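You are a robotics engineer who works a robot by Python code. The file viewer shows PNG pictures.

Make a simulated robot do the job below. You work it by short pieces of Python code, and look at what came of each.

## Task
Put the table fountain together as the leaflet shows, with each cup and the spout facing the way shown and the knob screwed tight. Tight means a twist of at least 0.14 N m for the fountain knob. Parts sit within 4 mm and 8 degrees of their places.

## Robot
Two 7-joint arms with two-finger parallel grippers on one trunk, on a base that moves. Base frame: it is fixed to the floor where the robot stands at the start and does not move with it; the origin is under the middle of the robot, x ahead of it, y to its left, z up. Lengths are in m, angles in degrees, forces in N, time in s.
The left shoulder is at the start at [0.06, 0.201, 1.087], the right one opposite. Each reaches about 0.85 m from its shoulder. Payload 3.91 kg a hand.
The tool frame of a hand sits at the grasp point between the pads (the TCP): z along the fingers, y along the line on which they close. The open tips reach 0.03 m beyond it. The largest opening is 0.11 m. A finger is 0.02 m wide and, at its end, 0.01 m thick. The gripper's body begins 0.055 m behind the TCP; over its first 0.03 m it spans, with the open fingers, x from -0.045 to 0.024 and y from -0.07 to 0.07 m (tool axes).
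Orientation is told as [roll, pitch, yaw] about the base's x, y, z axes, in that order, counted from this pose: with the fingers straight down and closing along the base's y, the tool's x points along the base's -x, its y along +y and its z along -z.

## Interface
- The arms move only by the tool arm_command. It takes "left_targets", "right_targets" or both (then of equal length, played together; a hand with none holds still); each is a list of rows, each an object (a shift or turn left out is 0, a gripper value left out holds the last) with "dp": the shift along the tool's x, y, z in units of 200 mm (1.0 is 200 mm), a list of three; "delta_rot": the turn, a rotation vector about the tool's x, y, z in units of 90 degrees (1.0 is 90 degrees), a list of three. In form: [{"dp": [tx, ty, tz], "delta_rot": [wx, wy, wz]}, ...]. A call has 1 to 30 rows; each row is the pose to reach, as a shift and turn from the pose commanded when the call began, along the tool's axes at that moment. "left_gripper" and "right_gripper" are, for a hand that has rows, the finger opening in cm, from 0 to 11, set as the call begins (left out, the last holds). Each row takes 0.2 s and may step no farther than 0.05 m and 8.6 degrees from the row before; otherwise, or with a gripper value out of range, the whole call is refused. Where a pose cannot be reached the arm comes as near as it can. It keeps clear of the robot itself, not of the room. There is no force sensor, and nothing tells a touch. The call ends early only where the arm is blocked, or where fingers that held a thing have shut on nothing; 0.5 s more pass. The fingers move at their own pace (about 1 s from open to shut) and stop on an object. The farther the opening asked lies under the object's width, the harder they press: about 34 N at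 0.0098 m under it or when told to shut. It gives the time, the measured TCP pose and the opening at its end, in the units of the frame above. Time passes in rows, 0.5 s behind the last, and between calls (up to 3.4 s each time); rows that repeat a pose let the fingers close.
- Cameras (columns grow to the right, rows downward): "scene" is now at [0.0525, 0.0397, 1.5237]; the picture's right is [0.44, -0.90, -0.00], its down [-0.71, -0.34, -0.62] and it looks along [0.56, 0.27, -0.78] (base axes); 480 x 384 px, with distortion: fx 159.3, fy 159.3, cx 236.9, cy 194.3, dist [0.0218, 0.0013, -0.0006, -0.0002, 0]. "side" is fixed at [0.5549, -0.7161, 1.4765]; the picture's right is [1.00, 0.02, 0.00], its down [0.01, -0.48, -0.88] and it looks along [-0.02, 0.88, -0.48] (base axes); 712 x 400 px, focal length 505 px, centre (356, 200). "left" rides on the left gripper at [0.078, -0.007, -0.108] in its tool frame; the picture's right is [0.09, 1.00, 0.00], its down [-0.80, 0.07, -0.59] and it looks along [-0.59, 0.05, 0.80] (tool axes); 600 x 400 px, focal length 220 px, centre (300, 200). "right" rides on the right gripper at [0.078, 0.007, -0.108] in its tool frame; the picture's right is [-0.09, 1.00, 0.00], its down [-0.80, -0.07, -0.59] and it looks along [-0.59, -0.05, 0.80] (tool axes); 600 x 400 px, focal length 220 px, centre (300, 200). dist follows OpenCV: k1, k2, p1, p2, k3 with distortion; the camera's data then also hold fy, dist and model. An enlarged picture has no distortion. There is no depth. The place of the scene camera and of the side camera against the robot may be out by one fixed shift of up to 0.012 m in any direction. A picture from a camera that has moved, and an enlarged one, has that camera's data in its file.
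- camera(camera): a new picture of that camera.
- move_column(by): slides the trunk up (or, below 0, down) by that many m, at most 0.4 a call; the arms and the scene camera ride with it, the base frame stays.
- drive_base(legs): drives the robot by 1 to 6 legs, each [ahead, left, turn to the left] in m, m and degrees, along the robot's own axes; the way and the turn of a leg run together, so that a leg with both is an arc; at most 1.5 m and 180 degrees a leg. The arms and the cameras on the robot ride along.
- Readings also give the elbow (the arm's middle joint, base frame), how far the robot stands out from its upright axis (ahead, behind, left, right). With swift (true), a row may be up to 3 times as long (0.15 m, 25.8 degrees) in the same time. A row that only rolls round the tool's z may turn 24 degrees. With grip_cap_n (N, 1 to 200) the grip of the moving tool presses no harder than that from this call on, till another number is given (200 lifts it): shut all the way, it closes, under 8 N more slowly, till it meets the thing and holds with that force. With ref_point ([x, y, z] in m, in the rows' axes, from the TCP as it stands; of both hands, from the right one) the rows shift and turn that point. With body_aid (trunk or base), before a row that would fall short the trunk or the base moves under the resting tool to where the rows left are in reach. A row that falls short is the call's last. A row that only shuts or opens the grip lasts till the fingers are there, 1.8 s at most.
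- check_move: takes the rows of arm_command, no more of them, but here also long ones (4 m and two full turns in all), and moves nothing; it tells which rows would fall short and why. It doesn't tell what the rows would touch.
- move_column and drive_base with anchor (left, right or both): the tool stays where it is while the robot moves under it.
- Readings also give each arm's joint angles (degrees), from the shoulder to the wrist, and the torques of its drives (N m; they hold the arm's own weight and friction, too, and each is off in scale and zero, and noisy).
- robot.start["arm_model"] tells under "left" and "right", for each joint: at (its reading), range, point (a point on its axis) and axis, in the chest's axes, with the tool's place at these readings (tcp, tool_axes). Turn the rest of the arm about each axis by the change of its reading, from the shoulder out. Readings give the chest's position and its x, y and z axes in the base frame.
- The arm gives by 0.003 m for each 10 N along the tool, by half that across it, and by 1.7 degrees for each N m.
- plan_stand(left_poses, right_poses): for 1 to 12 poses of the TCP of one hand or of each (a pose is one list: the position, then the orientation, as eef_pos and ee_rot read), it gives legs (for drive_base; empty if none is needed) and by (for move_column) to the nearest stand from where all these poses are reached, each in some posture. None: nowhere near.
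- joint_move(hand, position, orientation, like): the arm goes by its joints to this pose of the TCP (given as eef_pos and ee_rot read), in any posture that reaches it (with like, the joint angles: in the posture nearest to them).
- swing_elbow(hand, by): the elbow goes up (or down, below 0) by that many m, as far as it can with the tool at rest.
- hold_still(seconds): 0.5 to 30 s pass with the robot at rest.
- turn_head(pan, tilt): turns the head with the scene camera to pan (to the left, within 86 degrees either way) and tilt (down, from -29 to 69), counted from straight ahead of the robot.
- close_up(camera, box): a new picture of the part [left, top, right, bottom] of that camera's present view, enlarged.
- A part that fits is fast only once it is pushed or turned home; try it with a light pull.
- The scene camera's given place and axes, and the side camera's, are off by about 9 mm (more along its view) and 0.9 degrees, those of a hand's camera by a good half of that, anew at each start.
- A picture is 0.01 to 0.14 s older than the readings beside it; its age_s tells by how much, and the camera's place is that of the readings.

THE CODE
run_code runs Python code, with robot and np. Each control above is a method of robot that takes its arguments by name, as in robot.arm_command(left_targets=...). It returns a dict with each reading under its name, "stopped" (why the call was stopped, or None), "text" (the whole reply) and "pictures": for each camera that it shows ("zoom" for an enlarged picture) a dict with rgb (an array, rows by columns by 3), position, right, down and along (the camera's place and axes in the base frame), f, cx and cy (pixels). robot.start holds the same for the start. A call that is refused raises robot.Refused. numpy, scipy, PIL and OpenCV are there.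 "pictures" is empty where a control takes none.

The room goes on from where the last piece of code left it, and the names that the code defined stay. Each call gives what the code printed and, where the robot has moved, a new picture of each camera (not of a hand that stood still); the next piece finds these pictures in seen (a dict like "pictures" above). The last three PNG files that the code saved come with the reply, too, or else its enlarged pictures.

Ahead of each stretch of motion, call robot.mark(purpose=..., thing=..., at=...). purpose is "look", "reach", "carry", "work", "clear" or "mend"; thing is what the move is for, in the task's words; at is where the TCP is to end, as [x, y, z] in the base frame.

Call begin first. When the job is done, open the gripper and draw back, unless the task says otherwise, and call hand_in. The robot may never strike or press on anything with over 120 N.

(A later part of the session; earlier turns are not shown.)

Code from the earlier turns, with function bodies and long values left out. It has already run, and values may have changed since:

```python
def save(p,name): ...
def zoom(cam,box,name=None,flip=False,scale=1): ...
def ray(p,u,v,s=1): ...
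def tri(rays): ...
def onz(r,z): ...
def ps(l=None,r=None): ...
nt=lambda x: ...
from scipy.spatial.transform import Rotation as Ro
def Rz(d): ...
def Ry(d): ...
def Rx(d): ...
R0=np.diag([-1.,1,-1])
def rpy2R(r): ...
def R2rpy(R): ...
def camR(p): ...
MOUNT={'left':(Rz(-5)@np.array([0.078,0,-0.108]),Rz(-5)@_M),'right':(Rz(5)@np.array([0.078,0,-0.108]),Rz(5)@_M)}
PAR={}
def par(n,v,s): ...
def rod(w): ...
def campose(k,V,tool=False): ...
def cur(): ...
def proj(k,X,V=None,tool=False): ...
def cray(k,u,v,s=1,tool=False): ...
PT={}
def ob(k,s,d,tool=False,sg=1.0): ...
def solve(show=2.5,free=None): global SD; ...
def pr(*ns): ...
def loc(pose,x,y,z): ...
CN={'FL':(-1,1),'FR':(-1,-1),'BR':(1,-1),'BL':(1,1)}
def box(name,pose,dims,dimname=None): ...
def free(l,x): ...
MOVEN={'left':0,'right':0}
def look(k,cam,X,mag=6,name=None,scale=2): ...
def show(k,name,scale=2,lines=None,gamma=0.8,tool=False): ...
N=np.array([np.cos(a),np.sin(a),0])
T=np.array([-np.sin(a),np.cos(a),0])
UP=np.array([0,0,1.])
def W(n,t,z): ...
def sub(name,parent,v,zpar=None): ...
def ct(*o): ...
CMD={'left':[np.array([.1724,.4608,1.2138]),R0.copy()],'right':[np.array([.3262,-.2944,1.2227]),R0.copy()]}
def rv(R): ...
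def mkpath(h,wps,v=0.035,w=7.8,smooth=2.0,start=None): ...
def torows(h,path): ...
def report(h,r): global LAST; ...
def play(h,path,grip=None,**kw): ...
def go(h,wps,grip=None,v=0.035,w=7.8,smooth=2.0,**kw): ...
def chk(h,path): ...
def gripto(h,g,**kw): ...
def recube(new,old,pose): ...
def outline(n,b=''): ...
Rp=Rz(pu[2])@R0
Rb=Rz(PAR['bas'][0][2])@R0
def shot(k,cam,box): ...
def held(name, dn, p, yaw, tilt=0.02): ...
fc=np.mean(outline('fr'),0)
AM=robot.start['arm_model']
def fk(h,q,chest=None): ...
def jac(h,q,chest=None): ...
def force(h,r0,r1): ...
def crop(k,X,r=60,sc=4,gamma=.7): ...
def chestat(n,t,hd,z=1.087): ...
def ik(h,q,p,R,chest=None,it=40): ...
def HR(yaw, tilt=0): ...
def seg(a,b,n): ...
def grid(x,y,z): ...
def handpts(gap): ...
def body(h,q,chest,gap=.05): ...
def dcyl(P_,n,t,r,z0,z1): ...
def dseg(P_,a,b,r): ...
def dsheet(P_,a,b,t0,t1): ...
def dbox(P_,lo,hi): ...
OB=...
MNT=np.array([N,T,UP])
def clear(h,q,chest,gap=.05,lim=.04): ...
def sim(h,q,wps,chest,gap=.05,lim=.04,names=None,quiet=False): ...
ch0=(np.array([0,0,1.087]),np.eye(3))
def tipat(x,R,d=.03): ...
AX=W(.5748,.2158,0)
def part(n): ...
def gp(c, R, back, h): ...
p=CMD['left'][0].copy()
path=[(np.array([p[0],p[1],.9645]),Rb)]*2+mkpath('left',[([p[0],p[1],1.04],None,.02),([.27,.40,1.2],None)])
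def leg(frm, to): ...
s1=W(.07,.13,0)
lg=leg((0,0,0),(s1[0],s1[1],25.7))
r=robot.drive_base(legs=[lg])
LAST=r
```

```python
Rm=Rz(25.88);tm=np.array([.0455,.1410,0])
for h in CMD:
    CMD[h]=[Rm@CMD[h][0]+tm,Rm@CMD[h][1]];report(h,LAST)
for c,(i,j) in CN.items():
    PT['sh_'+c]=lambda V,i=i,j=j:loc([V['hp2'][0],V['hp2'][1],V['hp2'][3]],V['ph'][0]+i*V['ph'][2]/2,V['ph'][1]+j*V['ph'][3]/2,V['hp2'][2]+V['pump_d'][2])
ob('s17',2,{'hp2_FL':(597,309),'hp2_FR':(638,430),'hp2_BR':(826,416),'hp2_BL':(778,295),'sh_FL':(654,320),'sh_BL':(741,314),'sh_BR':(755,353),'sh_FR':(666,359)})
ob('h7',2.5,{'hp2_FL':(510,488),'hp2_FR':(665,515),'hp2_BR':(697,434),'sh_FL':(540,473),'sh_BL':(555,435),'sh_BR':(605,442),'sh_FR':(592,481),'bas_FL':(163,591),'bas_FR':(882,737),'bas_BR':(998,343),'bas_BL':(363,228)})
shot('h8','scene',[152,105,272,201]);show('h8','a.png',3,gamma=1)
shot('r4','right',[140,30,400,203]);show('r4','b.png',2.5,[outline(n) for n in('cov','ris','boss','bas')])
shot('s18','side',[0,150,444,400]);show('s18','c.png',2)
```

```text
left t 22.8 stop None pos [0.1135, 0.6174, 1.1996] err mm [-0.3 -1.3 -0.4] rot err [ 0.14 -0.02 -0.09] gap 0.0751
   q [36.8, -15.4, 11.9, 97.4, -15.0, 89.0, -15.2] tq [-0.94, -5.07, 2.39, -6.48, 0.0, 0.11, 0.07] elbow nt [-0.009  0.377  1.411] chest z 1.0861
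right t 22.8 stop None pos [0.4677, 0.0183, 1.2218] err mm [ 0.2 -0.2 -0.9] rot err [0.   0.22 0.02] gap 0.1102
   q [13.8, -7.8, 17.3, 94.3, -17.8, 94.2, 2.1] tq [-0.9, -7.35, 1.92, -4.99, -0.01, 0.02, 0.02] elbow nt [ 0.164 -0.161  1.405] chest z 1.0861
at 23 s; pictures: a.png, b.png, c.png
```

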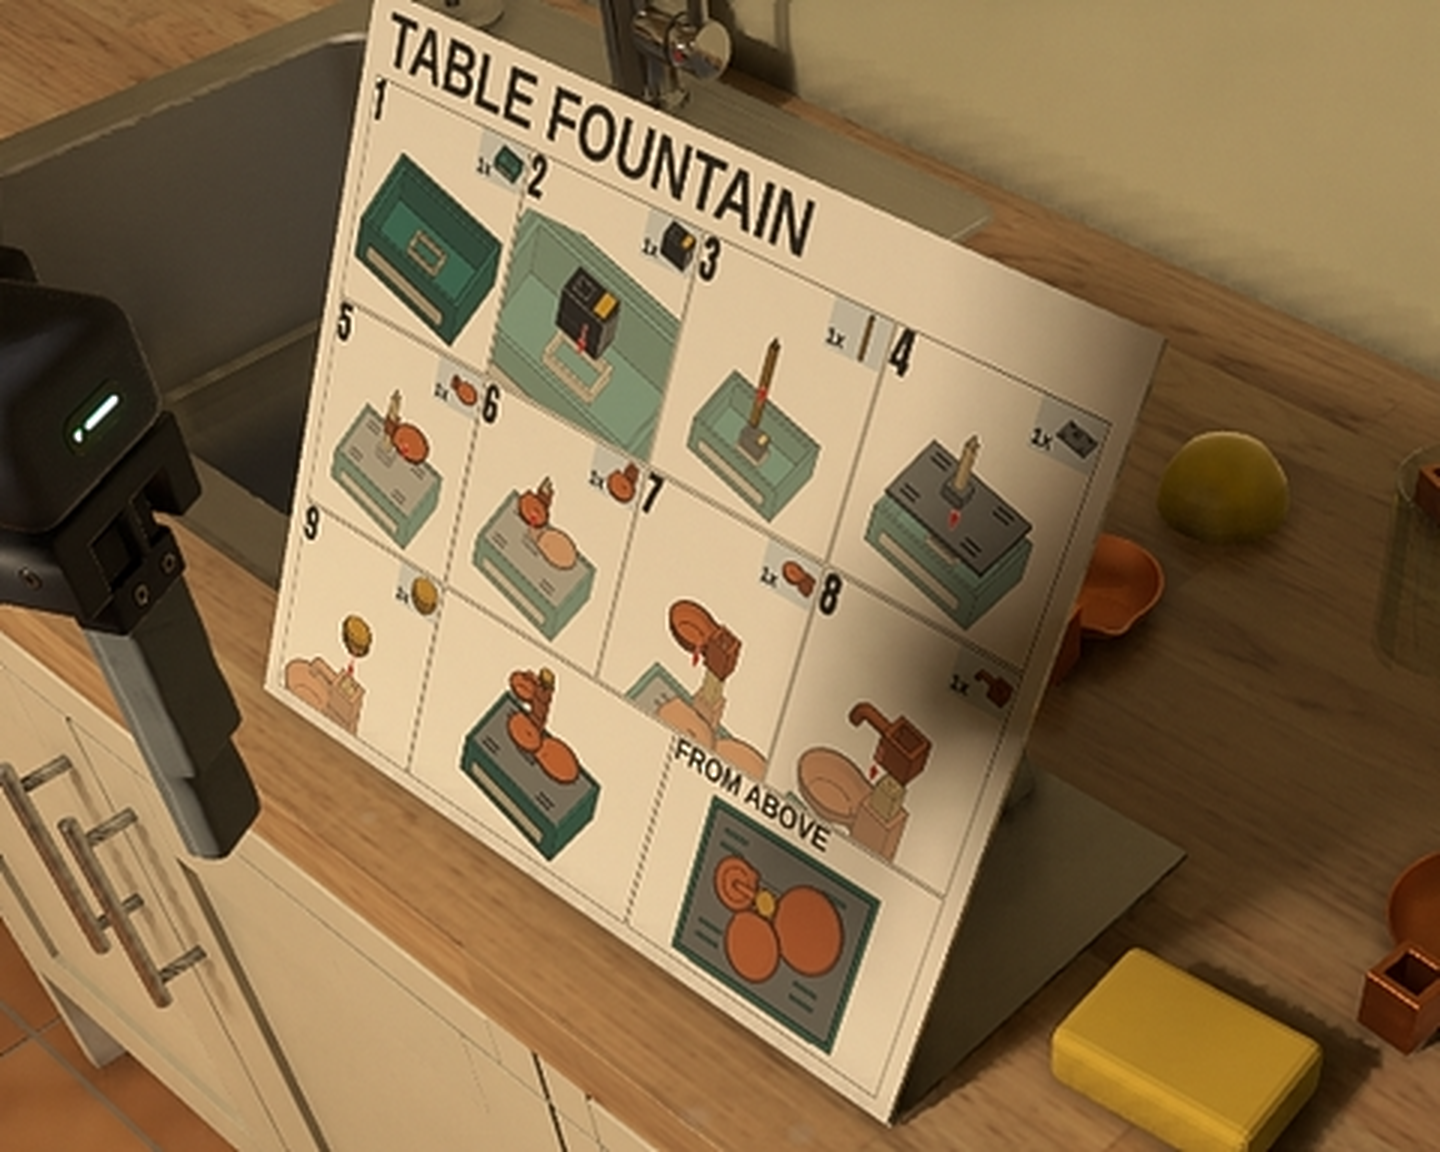

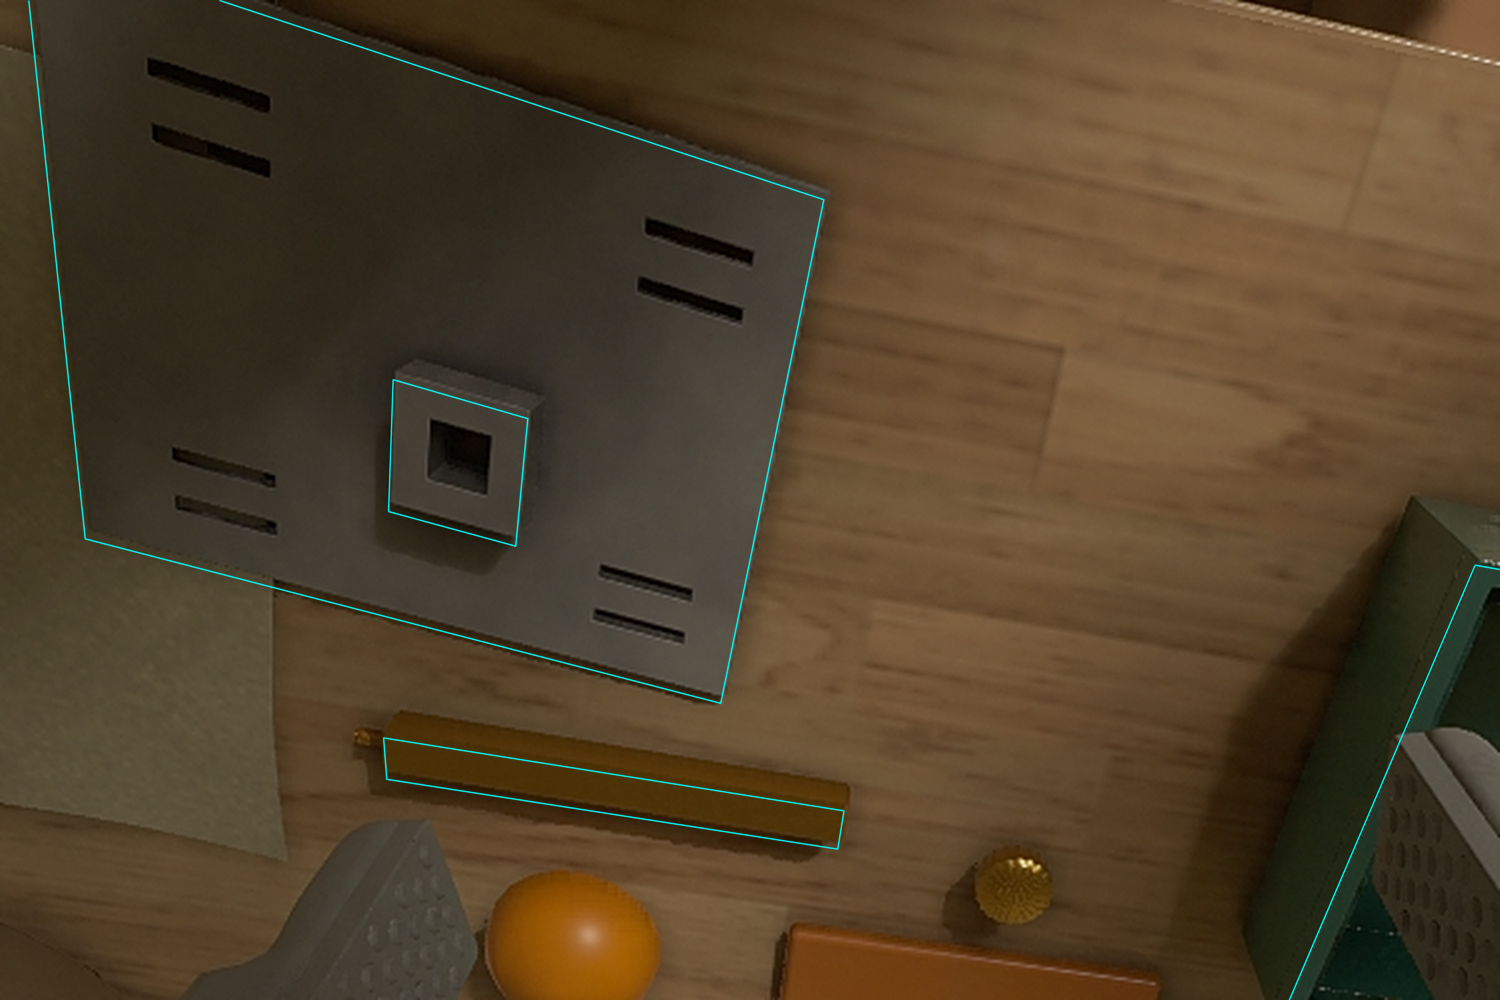

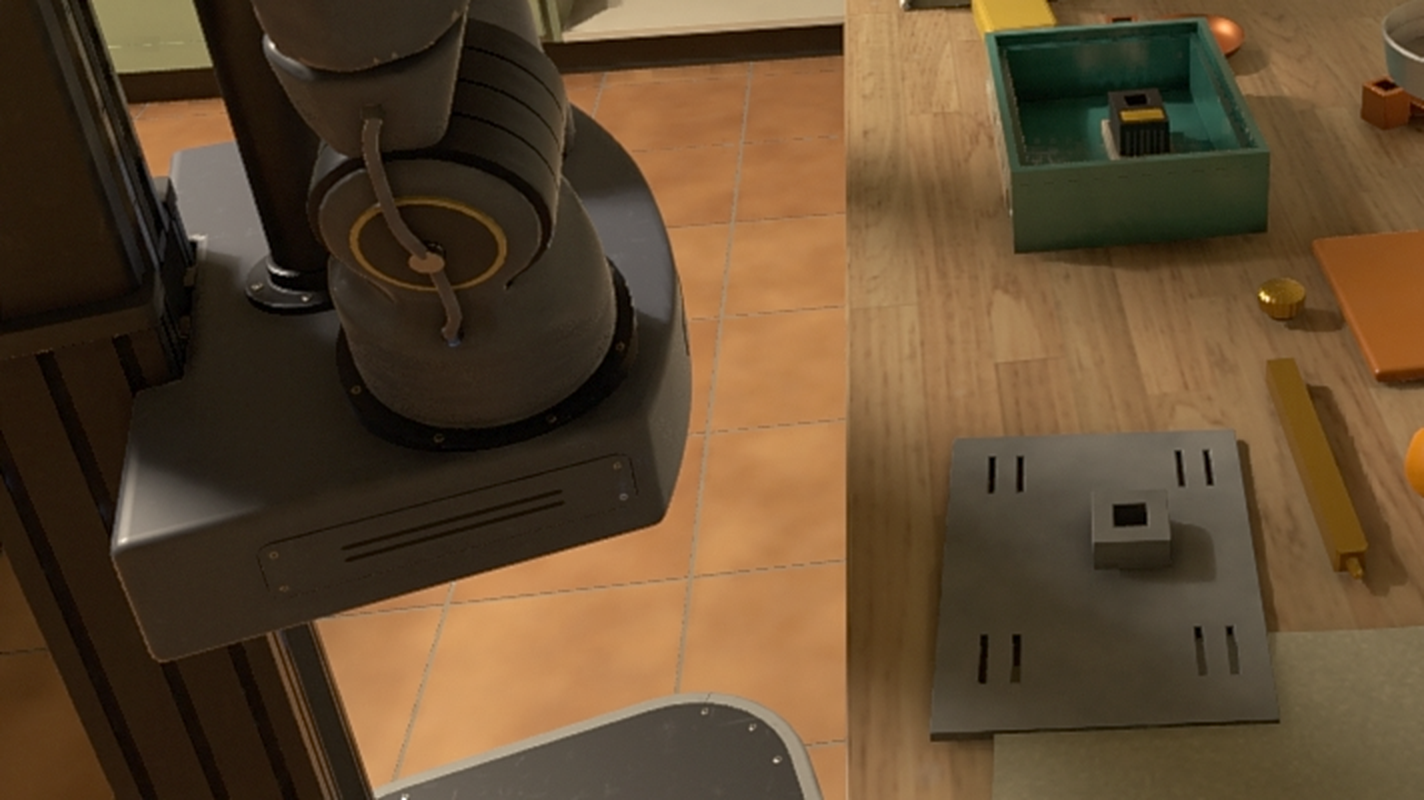

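```python
def mir(r_):
    o,d=r_;o=Rm.T@(o-tm);d=Rm.T@d;return o*[1,-1,1],d*[1,-1,1]
for a_,b_ in [((632,180),(662,520)),((573,133),(617,466)),((601,133),(623,497))]:
    print(tri([cray('l2',*a_,2),mir(cray('s18',*b_,2))]))
cz=tri([cray('l2',632,180,2),mir(cray('s18',662,520,2))])[0]
print('rear',onz(mir(cray('s18',160,660,2)),cz[2]))
ob('r4',2.5,{'cov_FL':(826,195),'cov_BL':(723,696),'boss_FL':(530,413),'boss_FR':(395,374),'boss_BR':(390,504),'boss_BL':(517,539),'ris_FL':(848,805),'ris_BL':(840,842),'ris_bFL':(849,785),'bas_FR':(1480,560),'bas_bFR':(1412,496)})
solve();pr('ris','ris_d','m_right','hp2','zc')
ri=PAR['ris'][0];zc=PAR['zc'][0][0]
R1=HR(ri[2]-10.68+90,-35)
tipR=loc(ri,0,-.03,zc+.0085);gR=tipat(tipR,R1);print(gR)
pre=gR+[0,0,.04]
path=mkpath('right',[(pre+[-.01,0,.05],R1),(pre,R1,.02)]);chk('right',path)
sim('right',LAST['right_joint angles'],[(pre+[-.01,0,.05],R1),(pre,R1),(gR,R1)],None,.06)
robot.mark(purpose='reach',thing='riser',at=gR.tolist())
r=play('right',path,3.6)
look('r5','right',tipR,2);show('r5','a.png',2.5,[outline('ris'),outline('cov')])
look('h9','scene',tipR,4);show('h9','b.png',2.5,[outline('ris'),outline('cov')])
```

```text
(array([0.1292, 0.2297, 0.8451]), [0.0005991325924828683, 0.0005991325924828585])
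(array([0.1108, 0.2308, 0.8916]), [0.00037669455341308647, 0.000376694553413133])
(array([0.1106, 0.2324, 0.8707]), [0.00042545228799761517, 0.00042545228799761707])
rear [-0.1271  0.2311  0.8451]
rms 0.48907396630139655
ris [ 0.6289 -0.0324  9.9711] +- [0.0011 0.0007 0.1217]
ris_d [0.0159 0.1581 0.0152] +- [0.0003 0.0005 0.0004]
m_right [ 0.0023 -0.0039  0.0046 -0.005  -0.0045  0.0066] +- [0.0002 0.0004 0.0013 0.0018 0.0013 0.0011]
hp2 [ 0.5269  0.3088  0.9188 10.9605  0.0006 -0.0063] +- [0.0009 0.0005 0.0014 0.2311 0.0052 0.0054]
zc [0.9103] +- [0.0014]
[ 0.6371 -0.0789  0.9433]
15 every row is in reach
0 [  38   26   -6   77   19   80 -123]  elb [ 0.34 -0.2   1.34] {}
1 [  40   32   -6   77   20   75 -126]  elb [ 0.37 -0.21  1.32] {'hand/orange': 0.026}
2 [  41   36   -5   78   20   71 -129]  elb [ 0.38 -0.22  1.3 ] {'hand/orange': 0.008}
right t 26.8 stop None pos [0.6358, -0.08, 0.9823] err mm [-1.3 -1.1 -1. ] rot err [-0.11  0.06 -0.01] gap 0.0355
   q [40.1, 31.4, -4.8, 77.6, 19.3, 75.1, -125.7] tq [-2.92, -23.41, 1.37, -3.89, 0.46, 0.26, 0.09] elbow nt [ 0.366 -0.213  1.32 ] chest z 1.0856
at 27 s; pictures: scene, right, side, a.png, b.png
```

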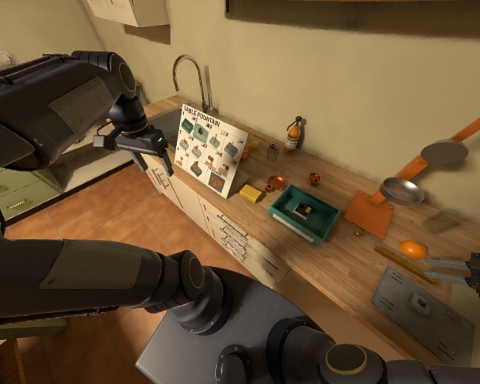

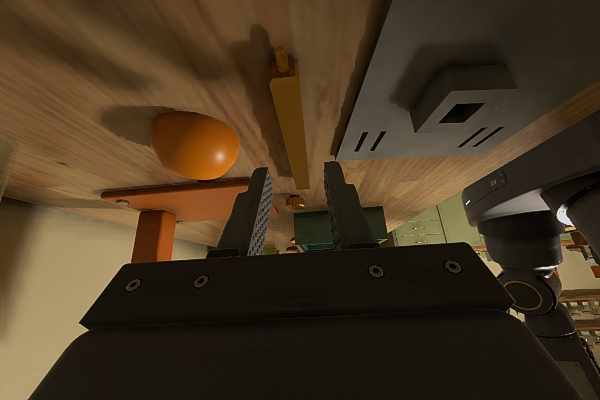

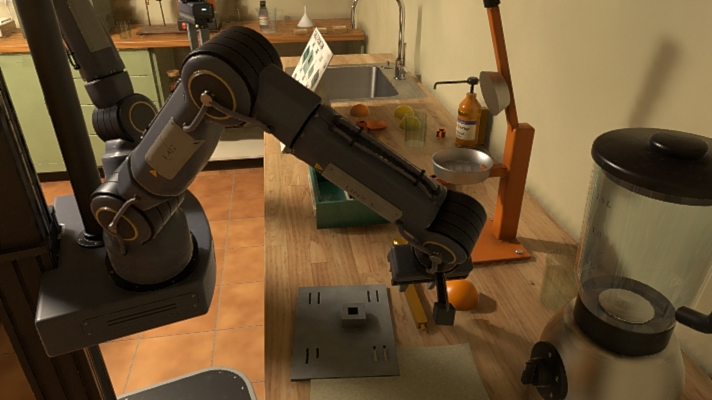

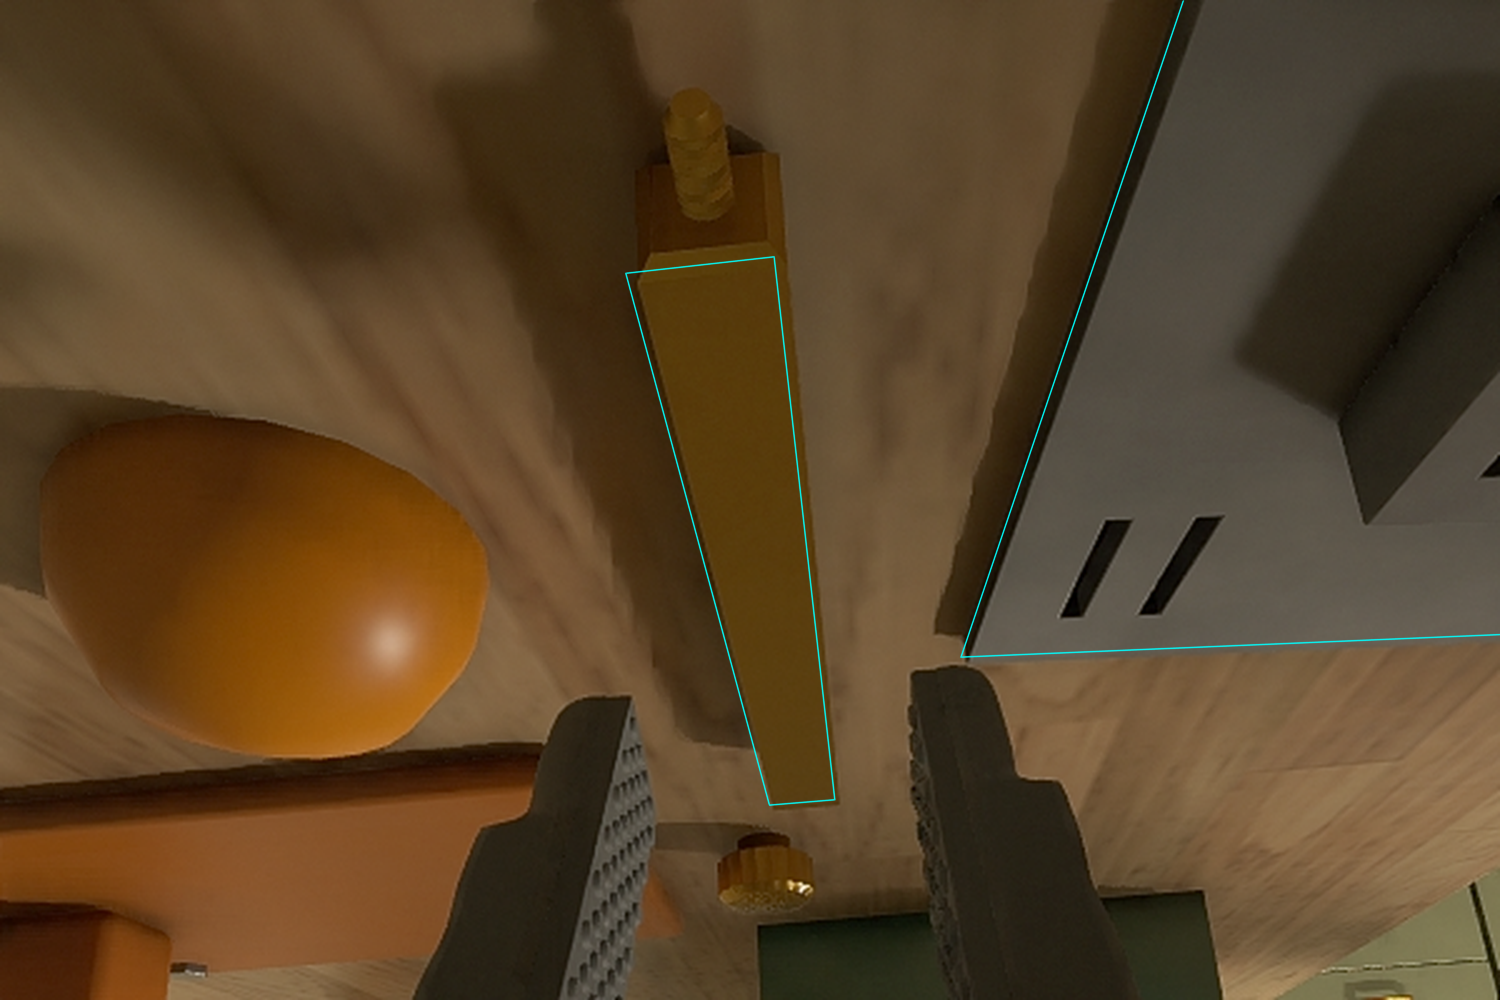

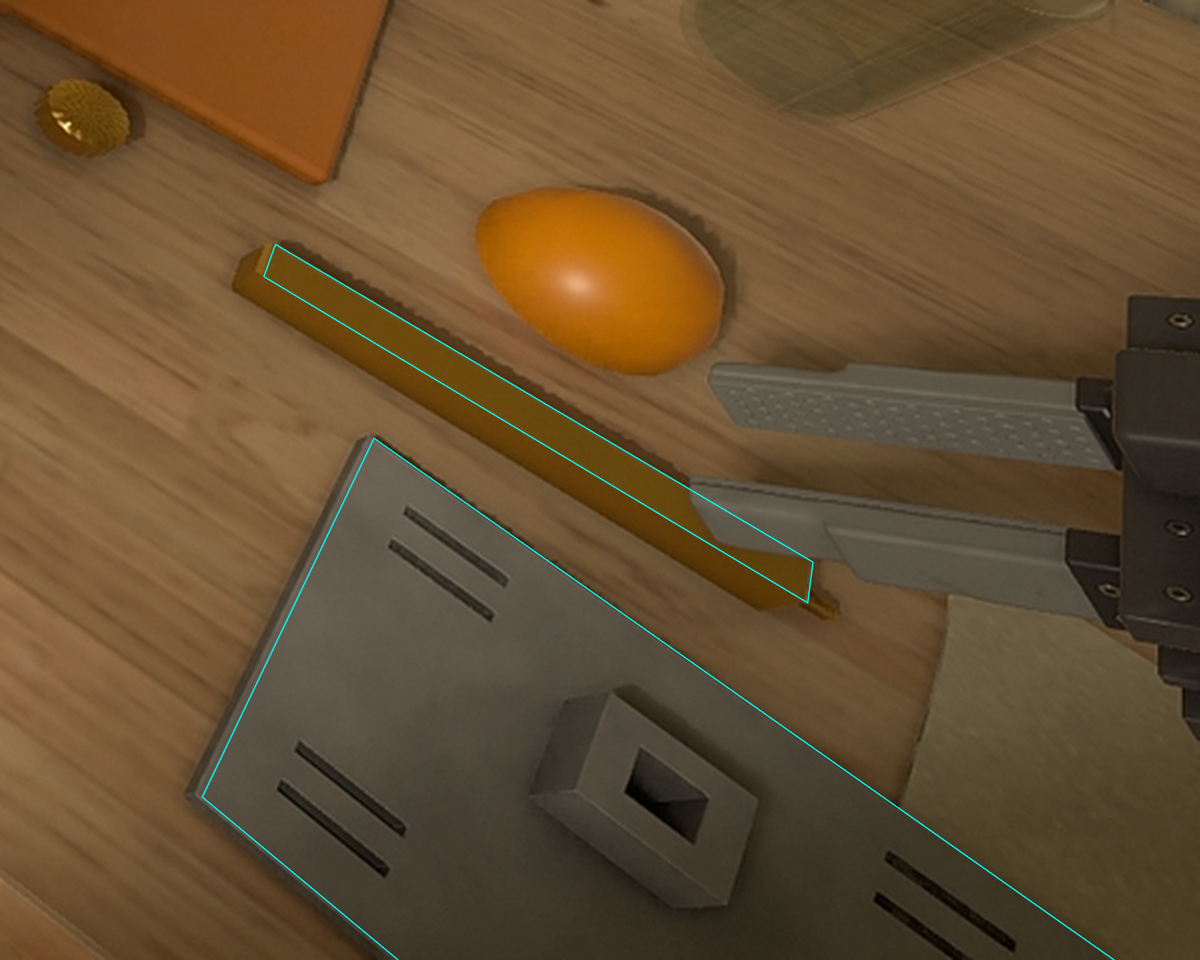

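```python
ob('r5',2.5,{'ris_BR':(638,284),'ris_FR':(787,267),'ris_BL':(773,809),'ris_FL':(838,804),'cov_BL':(968,660),'boss_BL':(1366,524),'bas_bFR':(1203,891),'bas_bBR':(757,926)},sg=1.3)
ob('h9',2.5,{'cov_BL':(370,436),'cov_FL':(198,794),'boss_BL':(612,691),'boss_FL':(576,788),'boss_FR':(727,905),'boss_BR':(758,802),'ris_BL':(271,243),'ris_FL':(258,274)})
solve();pr('ris','ris_d','m_right','zc')
r=go('right',[(gR+[0,0,.0005],R1)],v=.014,smooth=1.5)
r=gripto('right',0)
r0=r
look('r6','right',tipR,2);show('r6','a.png',2.5,[outline('ris'),outline('cov')])
look('h10','scene',tipR,4);show('h10','b.png',2.5,[outline('ris'),outline('cov')])
```

```text
rms 0.4854213651838292
ris [ 0.6281 -0.0324  9.9253] +- [0.0006 0.0006 0.1032]
ris_d [0.0159 0.1579 0.0152] +- [0.0002 0.0004 0.0004]
m_right [ 0.0023 -0.0038  0.004  -0.0045 -0.0044  0.0067] +- [0.0002 0.0004 0.0009 0.0015 0.0012 0.0011]
zc [0.911] +- [0.0008]
right t 28.1 stop None pos [0.6366, -0.0806, 0.943] err mm [-0.5 -1.7 -0.8] rot err [-0.04  0.24  0.1 ] gap 0.0355
   q [41.6, 35.3, -4.4, 78.6, 19.8, 70.9, -128.4] tq [-2.53, -24.14, 1.62, -3.59, 0.56, 0.23, 0.03] elbow nt [ 0.376 -0.222  1.299] chest z 1.0856
right t 28.9 stop None pos [0.6363, -0.0807, 0.9432] err mm [-0.8 -1.8 -0.6] rot err [-0.06  0.32  0.16] gap 0.0153
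   q [41.6, 35.3, -4.5, 78.6, 19.8, 70.9, -128.4] tq [-2.75, -23.6, 1.48, -3.73, 0.46, 0.34, 0.02] elbow nt [ 0.376 -0.222  1.299] chest z 1.0856
at 29 s; pictures: scene, right, side, a.png, b.png
```

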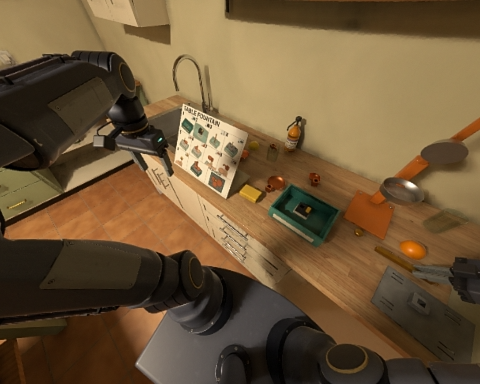

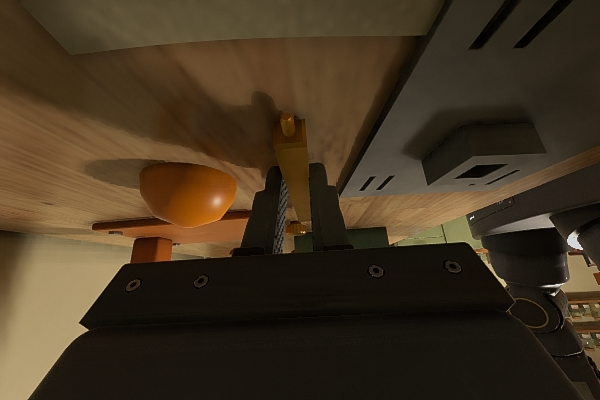

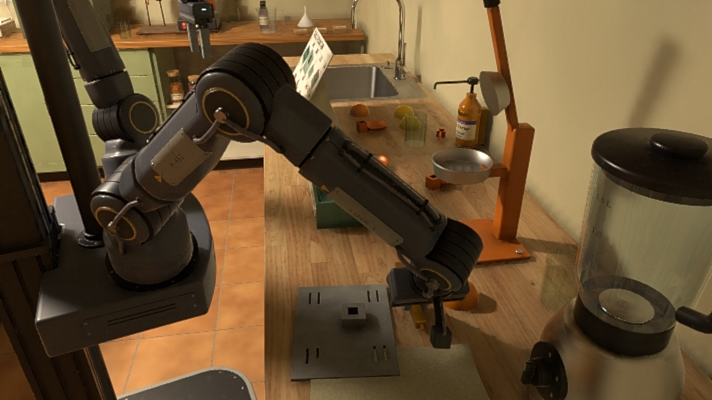

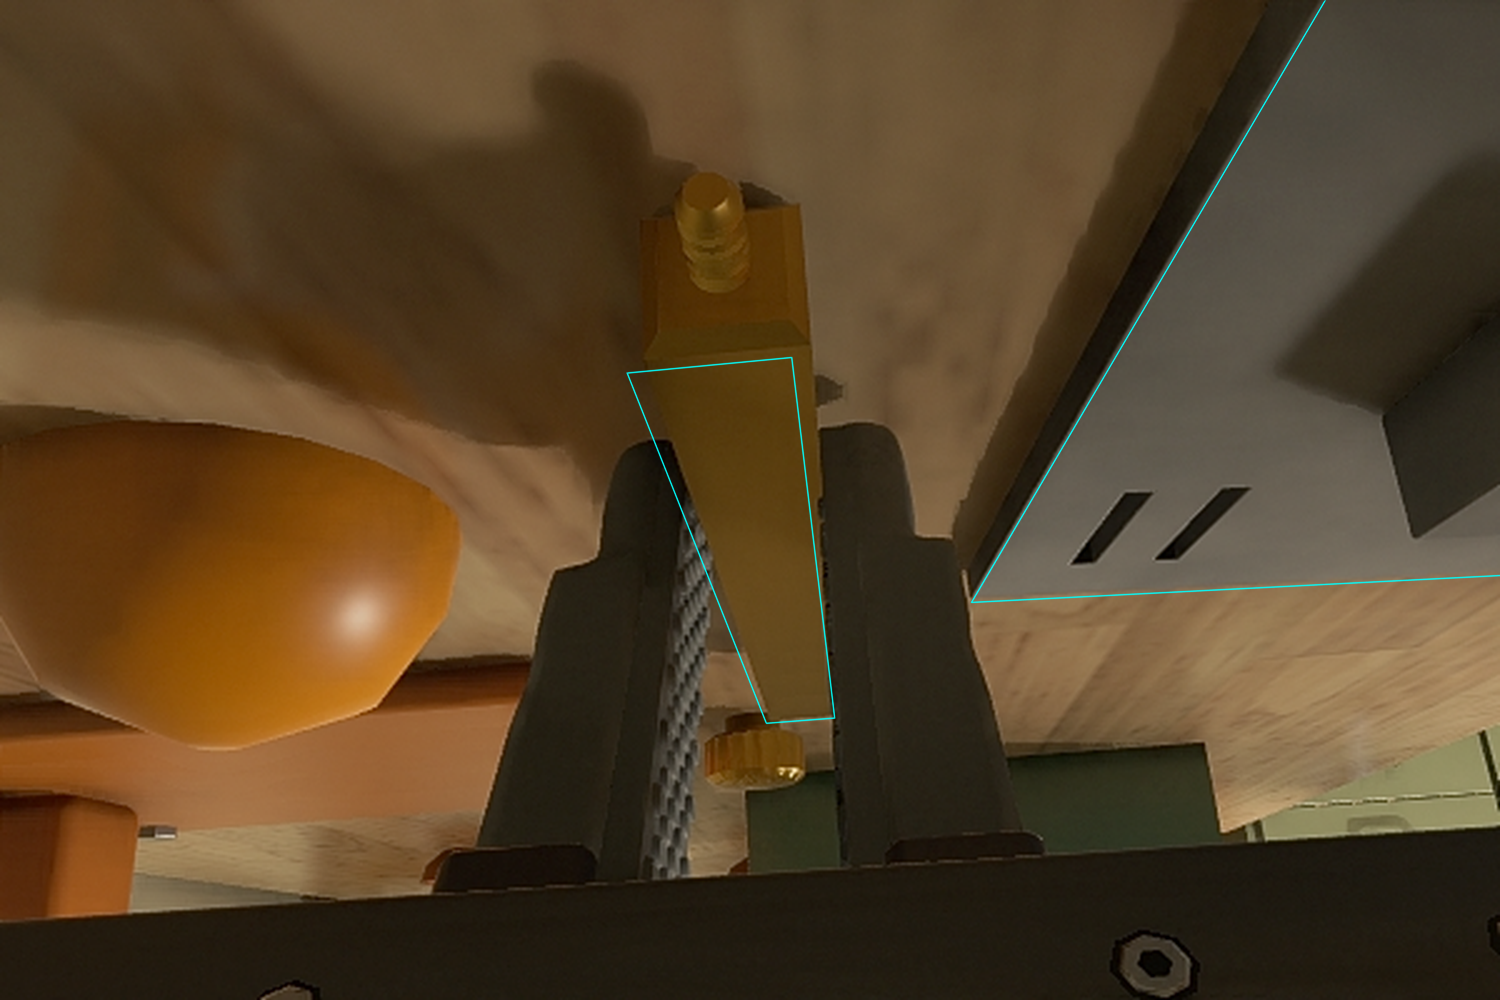

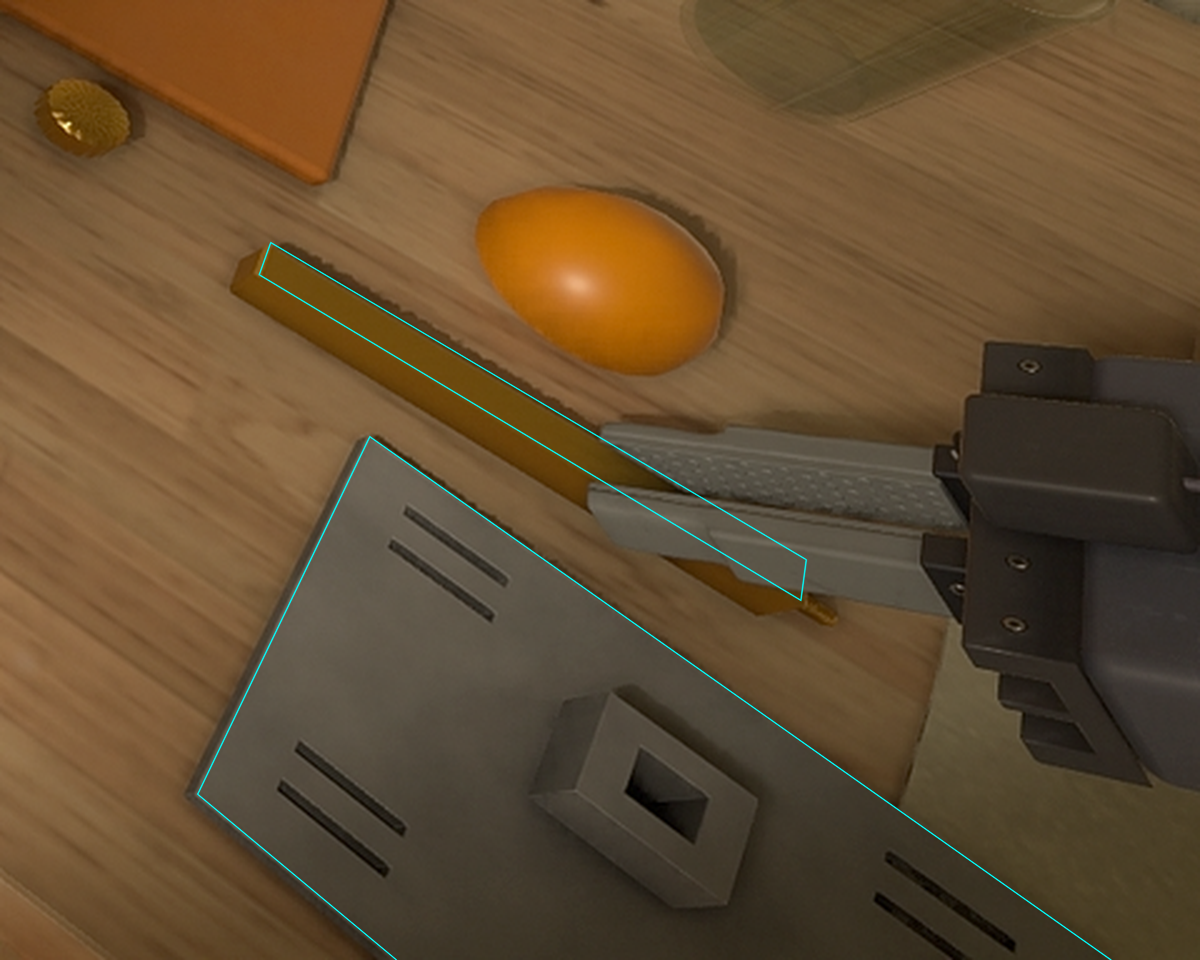

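```python
CMD['right'][0]=CMD['right'][0]+np.array([-.0006,-.0009,-.0006])
ri=PAR['ris'][0];zc=PAR['zc'][0][0]
pc,Rc=CMD['right']
footT=Rc.T@(loc(ri,0,.079,zc+.0078)-pc);footT[1]=0;print(footT)
hole=np.mean(outline('sh'),0);print(hole,nt(hole))
R2=HR(-90+0.2,55)
hov=hole+[0,0,.007]-R2@footT
Rmid=HR(90,-45)@Rz(90)
wp=[(pc+[0,0,.05]-.005*N,R1,.022),(W(.53,-.03,1.12),Rmid),(hov+[0,0,.045],R2),(hov,R2,.018)]
path=mkpath('right',wp,w=8.3,smooth=1.6);chk('right',path)
sim('right',LAST['right_joint angles'],wp,None,.016)
for p_,R_ in path:
    f_=nt(p_+R_@footT)[None];d={o:round(float(g(f_)[0]),3) for o,g in OB.items() if g(f_)[0]<.05}
    if d: print(f_[0].round(3),d)
```

```text
[-0.0901  0.      0.0929]
[0.5247 0.3186 0.9539] [0.5746 0.2158 0.9539]
29 every row is in reach
0 [  40   30   -5   78   19   76 -125]  elb [ 0.36 -0.21  1.32] {'hand/orange': 0.037}
1 [ 15   6 -10 101  28  74 -20]  elb [ 0.25 -0.16  1.4 ] {}
2 [-8 22 -6 96 44 54 81]  elb [ 0.32 -0.1   1.39] {}
3 [ -5  26  -5 100  48  51  73]  elb [ 0.35 -0.1   1.38] {}
[0.613 0.113 1.016] {'basin': 0.045}
[0.607 0.129 1.012] {'basin': 0.041}
[0.601 0.146 1.009] {'basin': 0.038}
[0.594 0.164 1.006] {'basin': 0.035}
[0.587 0.183 1.005] {'basin': 0.034}
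[0.579 0.203 1.005] {'basin': 0.034}
[0.575 0.215 0.998] {'basin': 0.027}
[0.575 0.216 0.982] {'basin': 0.011}
[0.575 0.216 0.967] {'basin': -0.004}
[0.575 0.216 0.961] {'basin': -0.01}
at 29 s; pictures: scene, side
```

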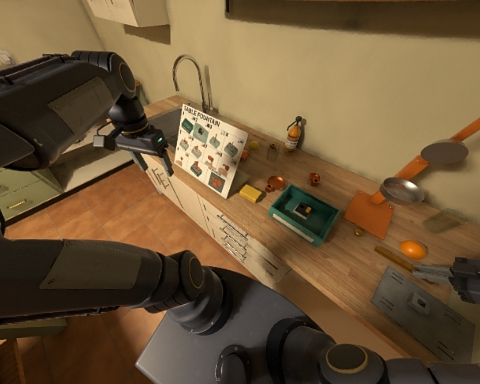

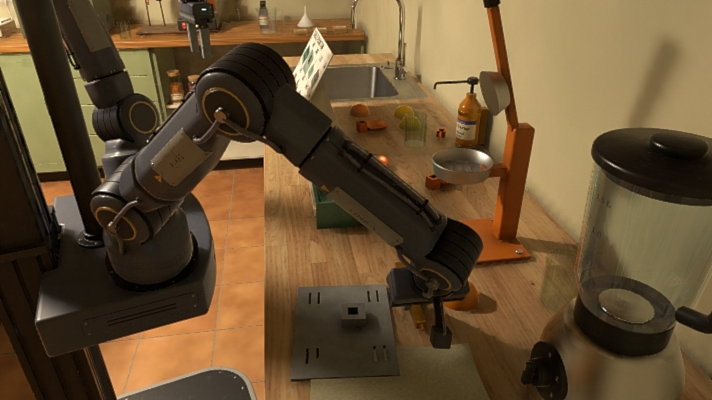

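```python
robot.mark(purpose='carry',thing='riser',at=(hov-[0,0,.027]).tolist())
r=play('right',path);r0=r
look('r7','right',hole,5,'a.png')
look('s19','side',hole+[0,0,.04],5,'b.png')
look('h11','scene',hole+[0,0,.06],5.5,'c.png',2.5)
```

```text
right t 35.7 stop None pos [0.5301, 0.2951, 1.0885] err mm [0.8 0.5 0.4] rot err [ 0.01 -0.06 -0.16] gap 0.0152
   q [-4.4, 25.3, -3.8, 100.2, 47.6, 50.1, 73.4] tq [-3.01, -17.84, 2.59, -4.63, 0.79, 0.33, 0.03] elbow nt [ 0.346 -0.102  1.375] chest z 1.0857
at 36 s; pictures: scene, right, side, a.png, b.png, c.png
```

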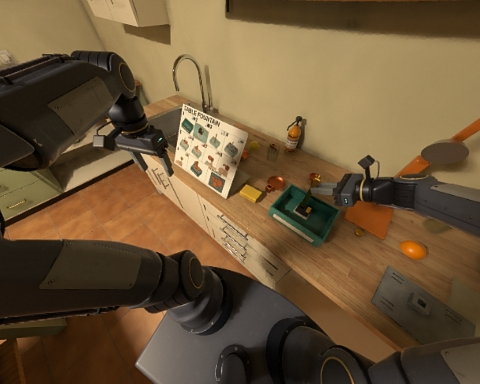

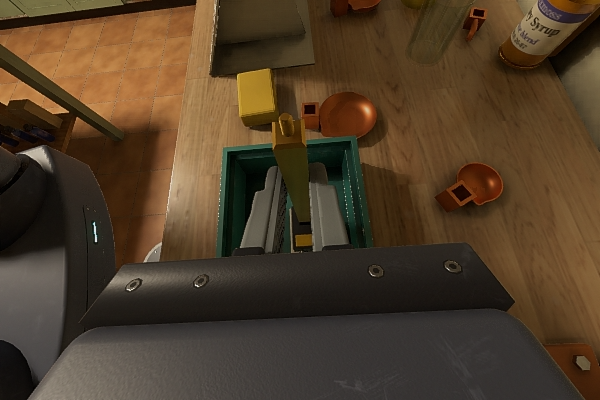

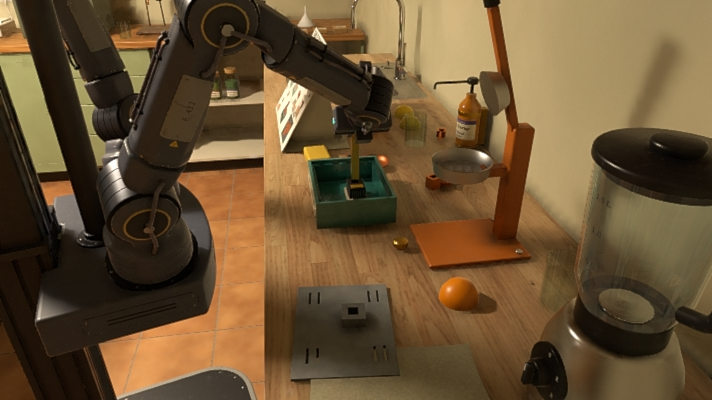

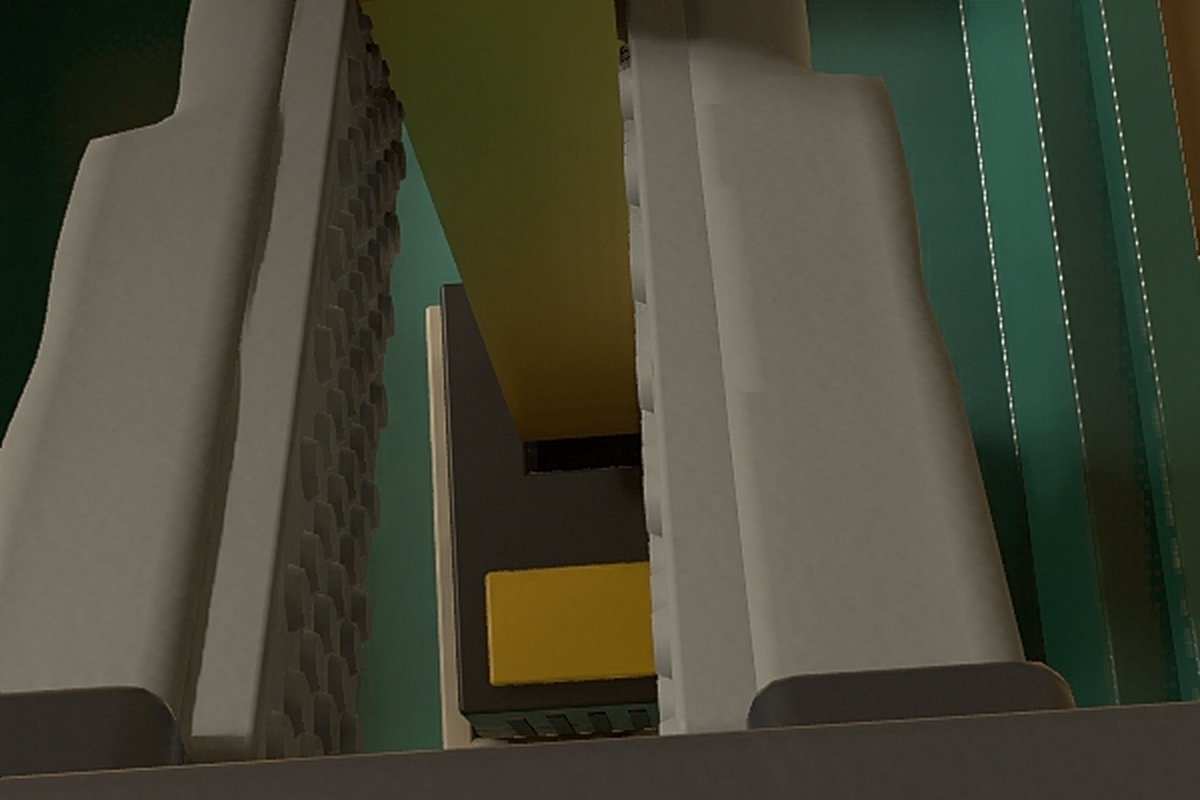

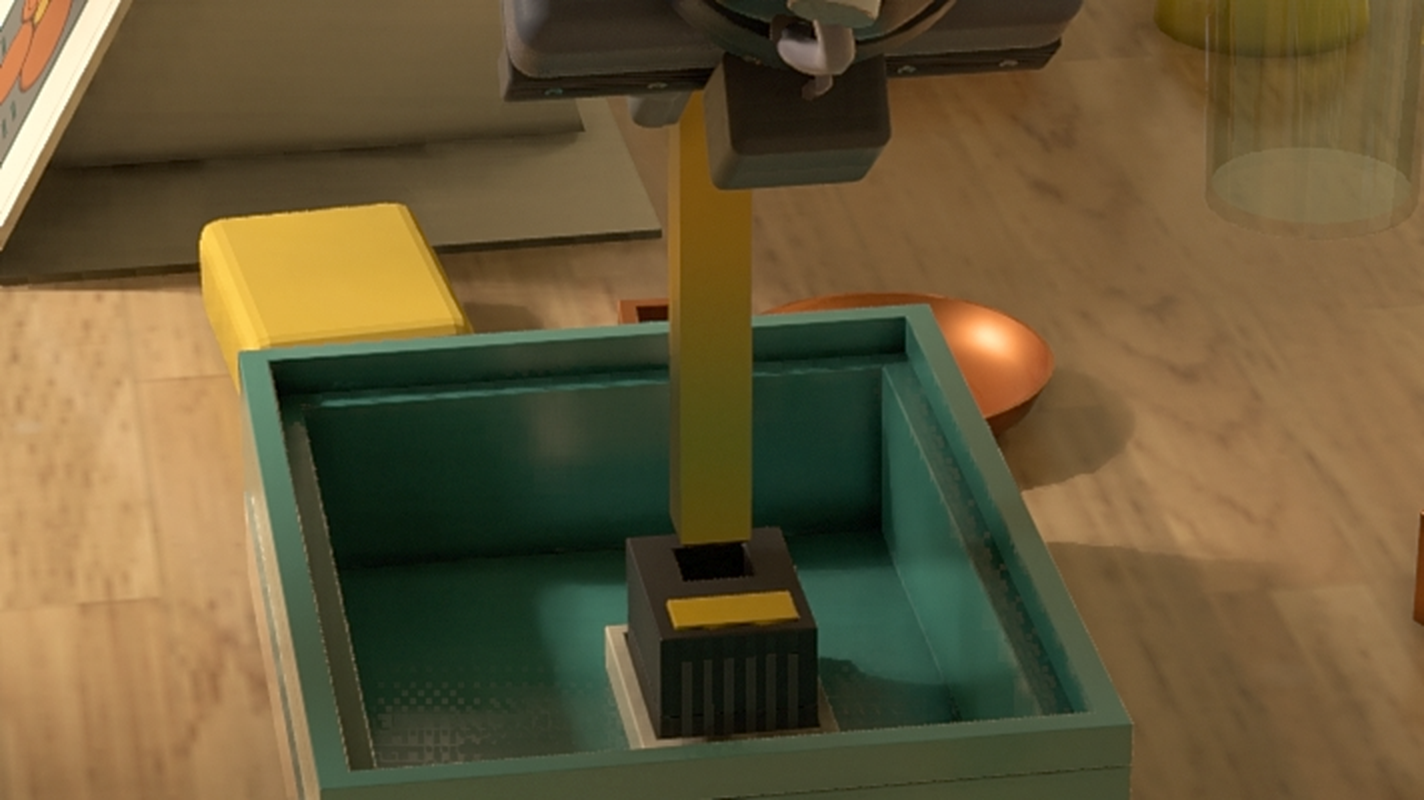

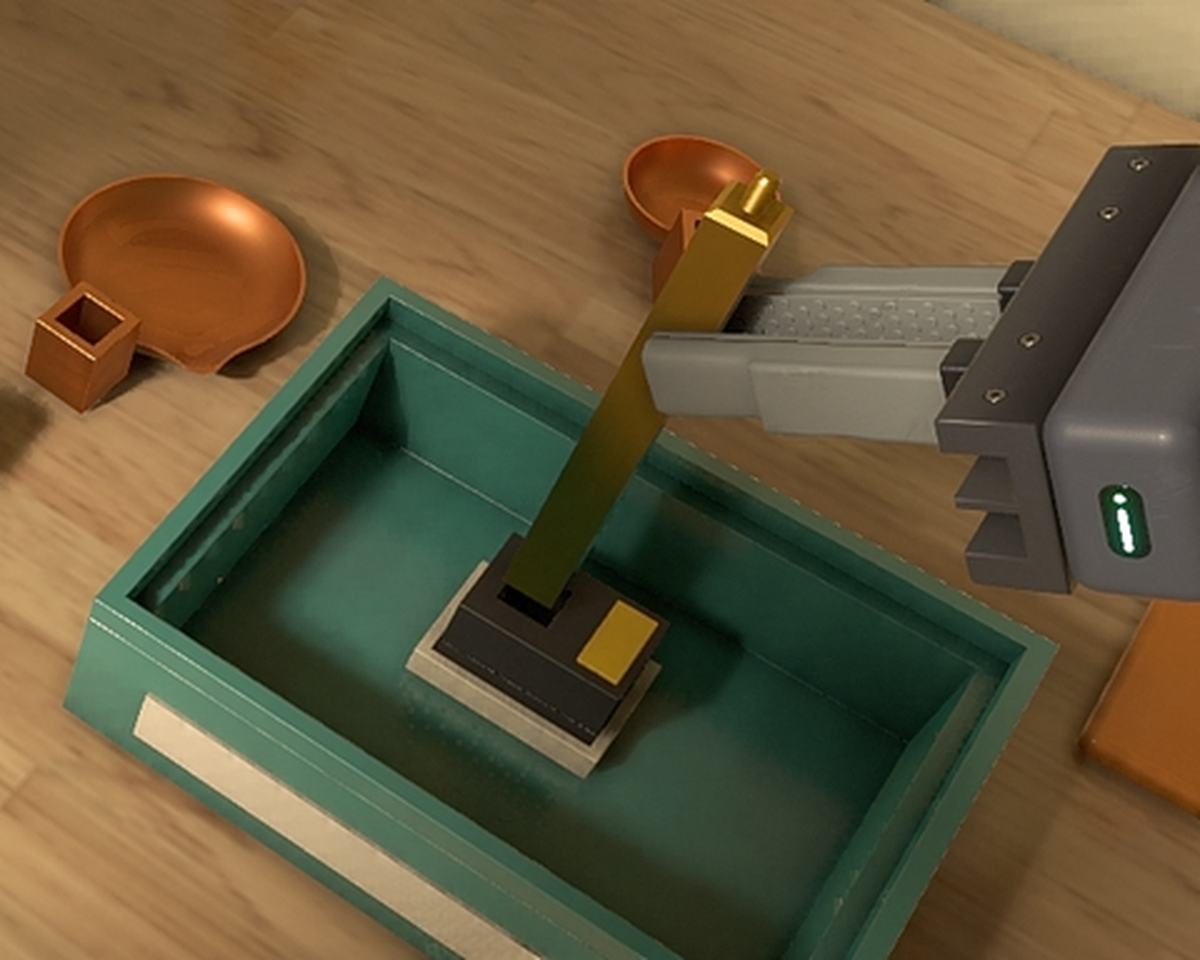

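```python
par('rv_d',[.0157,.0157,.158],[.0003,.0003,.0005])
held('hr','rv_d',hole+[0,0,.007],10.9)
ob('r7',2,{'hr_bFR':(522,442),'sh_FR':(525,475),'hp2_FL':(441,286),'hp2_FR':(459,717)},sg=1.3)
ob('s19',2,{'hr_bFR':(682,546),'hr_bBR':(751,541),'hr_bFL':(673,516),'sh_FR':(684,581),'sh_BR':(756,575),'hp2_FL':(626,539),'hp2_FR':(660,640),'hp2_BR':(817,629)})
ob('h11',2.5,{'hr_bFL':(504,580),'hr_bFR':(550,609),'hr_FL':(704,218),'hr_FR':(764,247),'sh_FL':(498,597),'sh_FR':(547,627),'sh_BR':(573,592),'hp2_FL':(459,608),'hp2_FR':(617,703),'hp2_BR':(670,623),'hp2_BL':(513,534),'fr_FL':(412,649),'fr_FR':(592,763),'bas_FL':(94,599),'bas_BL':(383,276),'bas_BR':(1059,647),'bas_bFL':(63,706),'cupL_FL':(36,320),'cupL_FR':(94,353),'cupL_BR':(142,316),'cupL_BL':(83,281),'cupL_bFR':(82,413),'cupL_bFL':(25,374)})
solve();pr('hr','hp2','rv_d','ph')
hole=np.mean(outline('sh'),0);print('offset nt',nt(PAR['hr'][0][:3]-hole))
shot('r8','right',[255,75,390,165]);show('r8','a.png',2,[outline('hr'),outline('cupL')])
shot('r9','right',[395,0,560,110]);show('r9','b.png',2.5,[outline('spout')])
shot('r10','right',[420,150,520,217]);show('r10','c.png',2,[outline('cupS')])
```

```text
rms 0.5030416419616456
   h11 cupL_FR [0.6 2.9]
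hr [ 0.524   0.3195  0.9621  9.53   -0.0012 -0.005 ] +- [0.0005 0.0006 0.0008 1.5645 0.0044 0.0068]
hp2 [ 0.5263  0.3085  0.9195 10.9311  0.0013 -0.0051] +- [0.0005 0.0004 0.0008 0.1933 0.0043 0.0048]
rv_d [0.0157 0.0156 0.158 ] +- [0.0003 0.0003 0.0005]
ph [0.0002 0.0101 0.0171 0.0171] +- [0.0001 0.0001 0.0002 0.0002]
offset nt [-0.0003  0.0011  0.0081]
at 36 s; pictures: a.png, b.png, c.png
```

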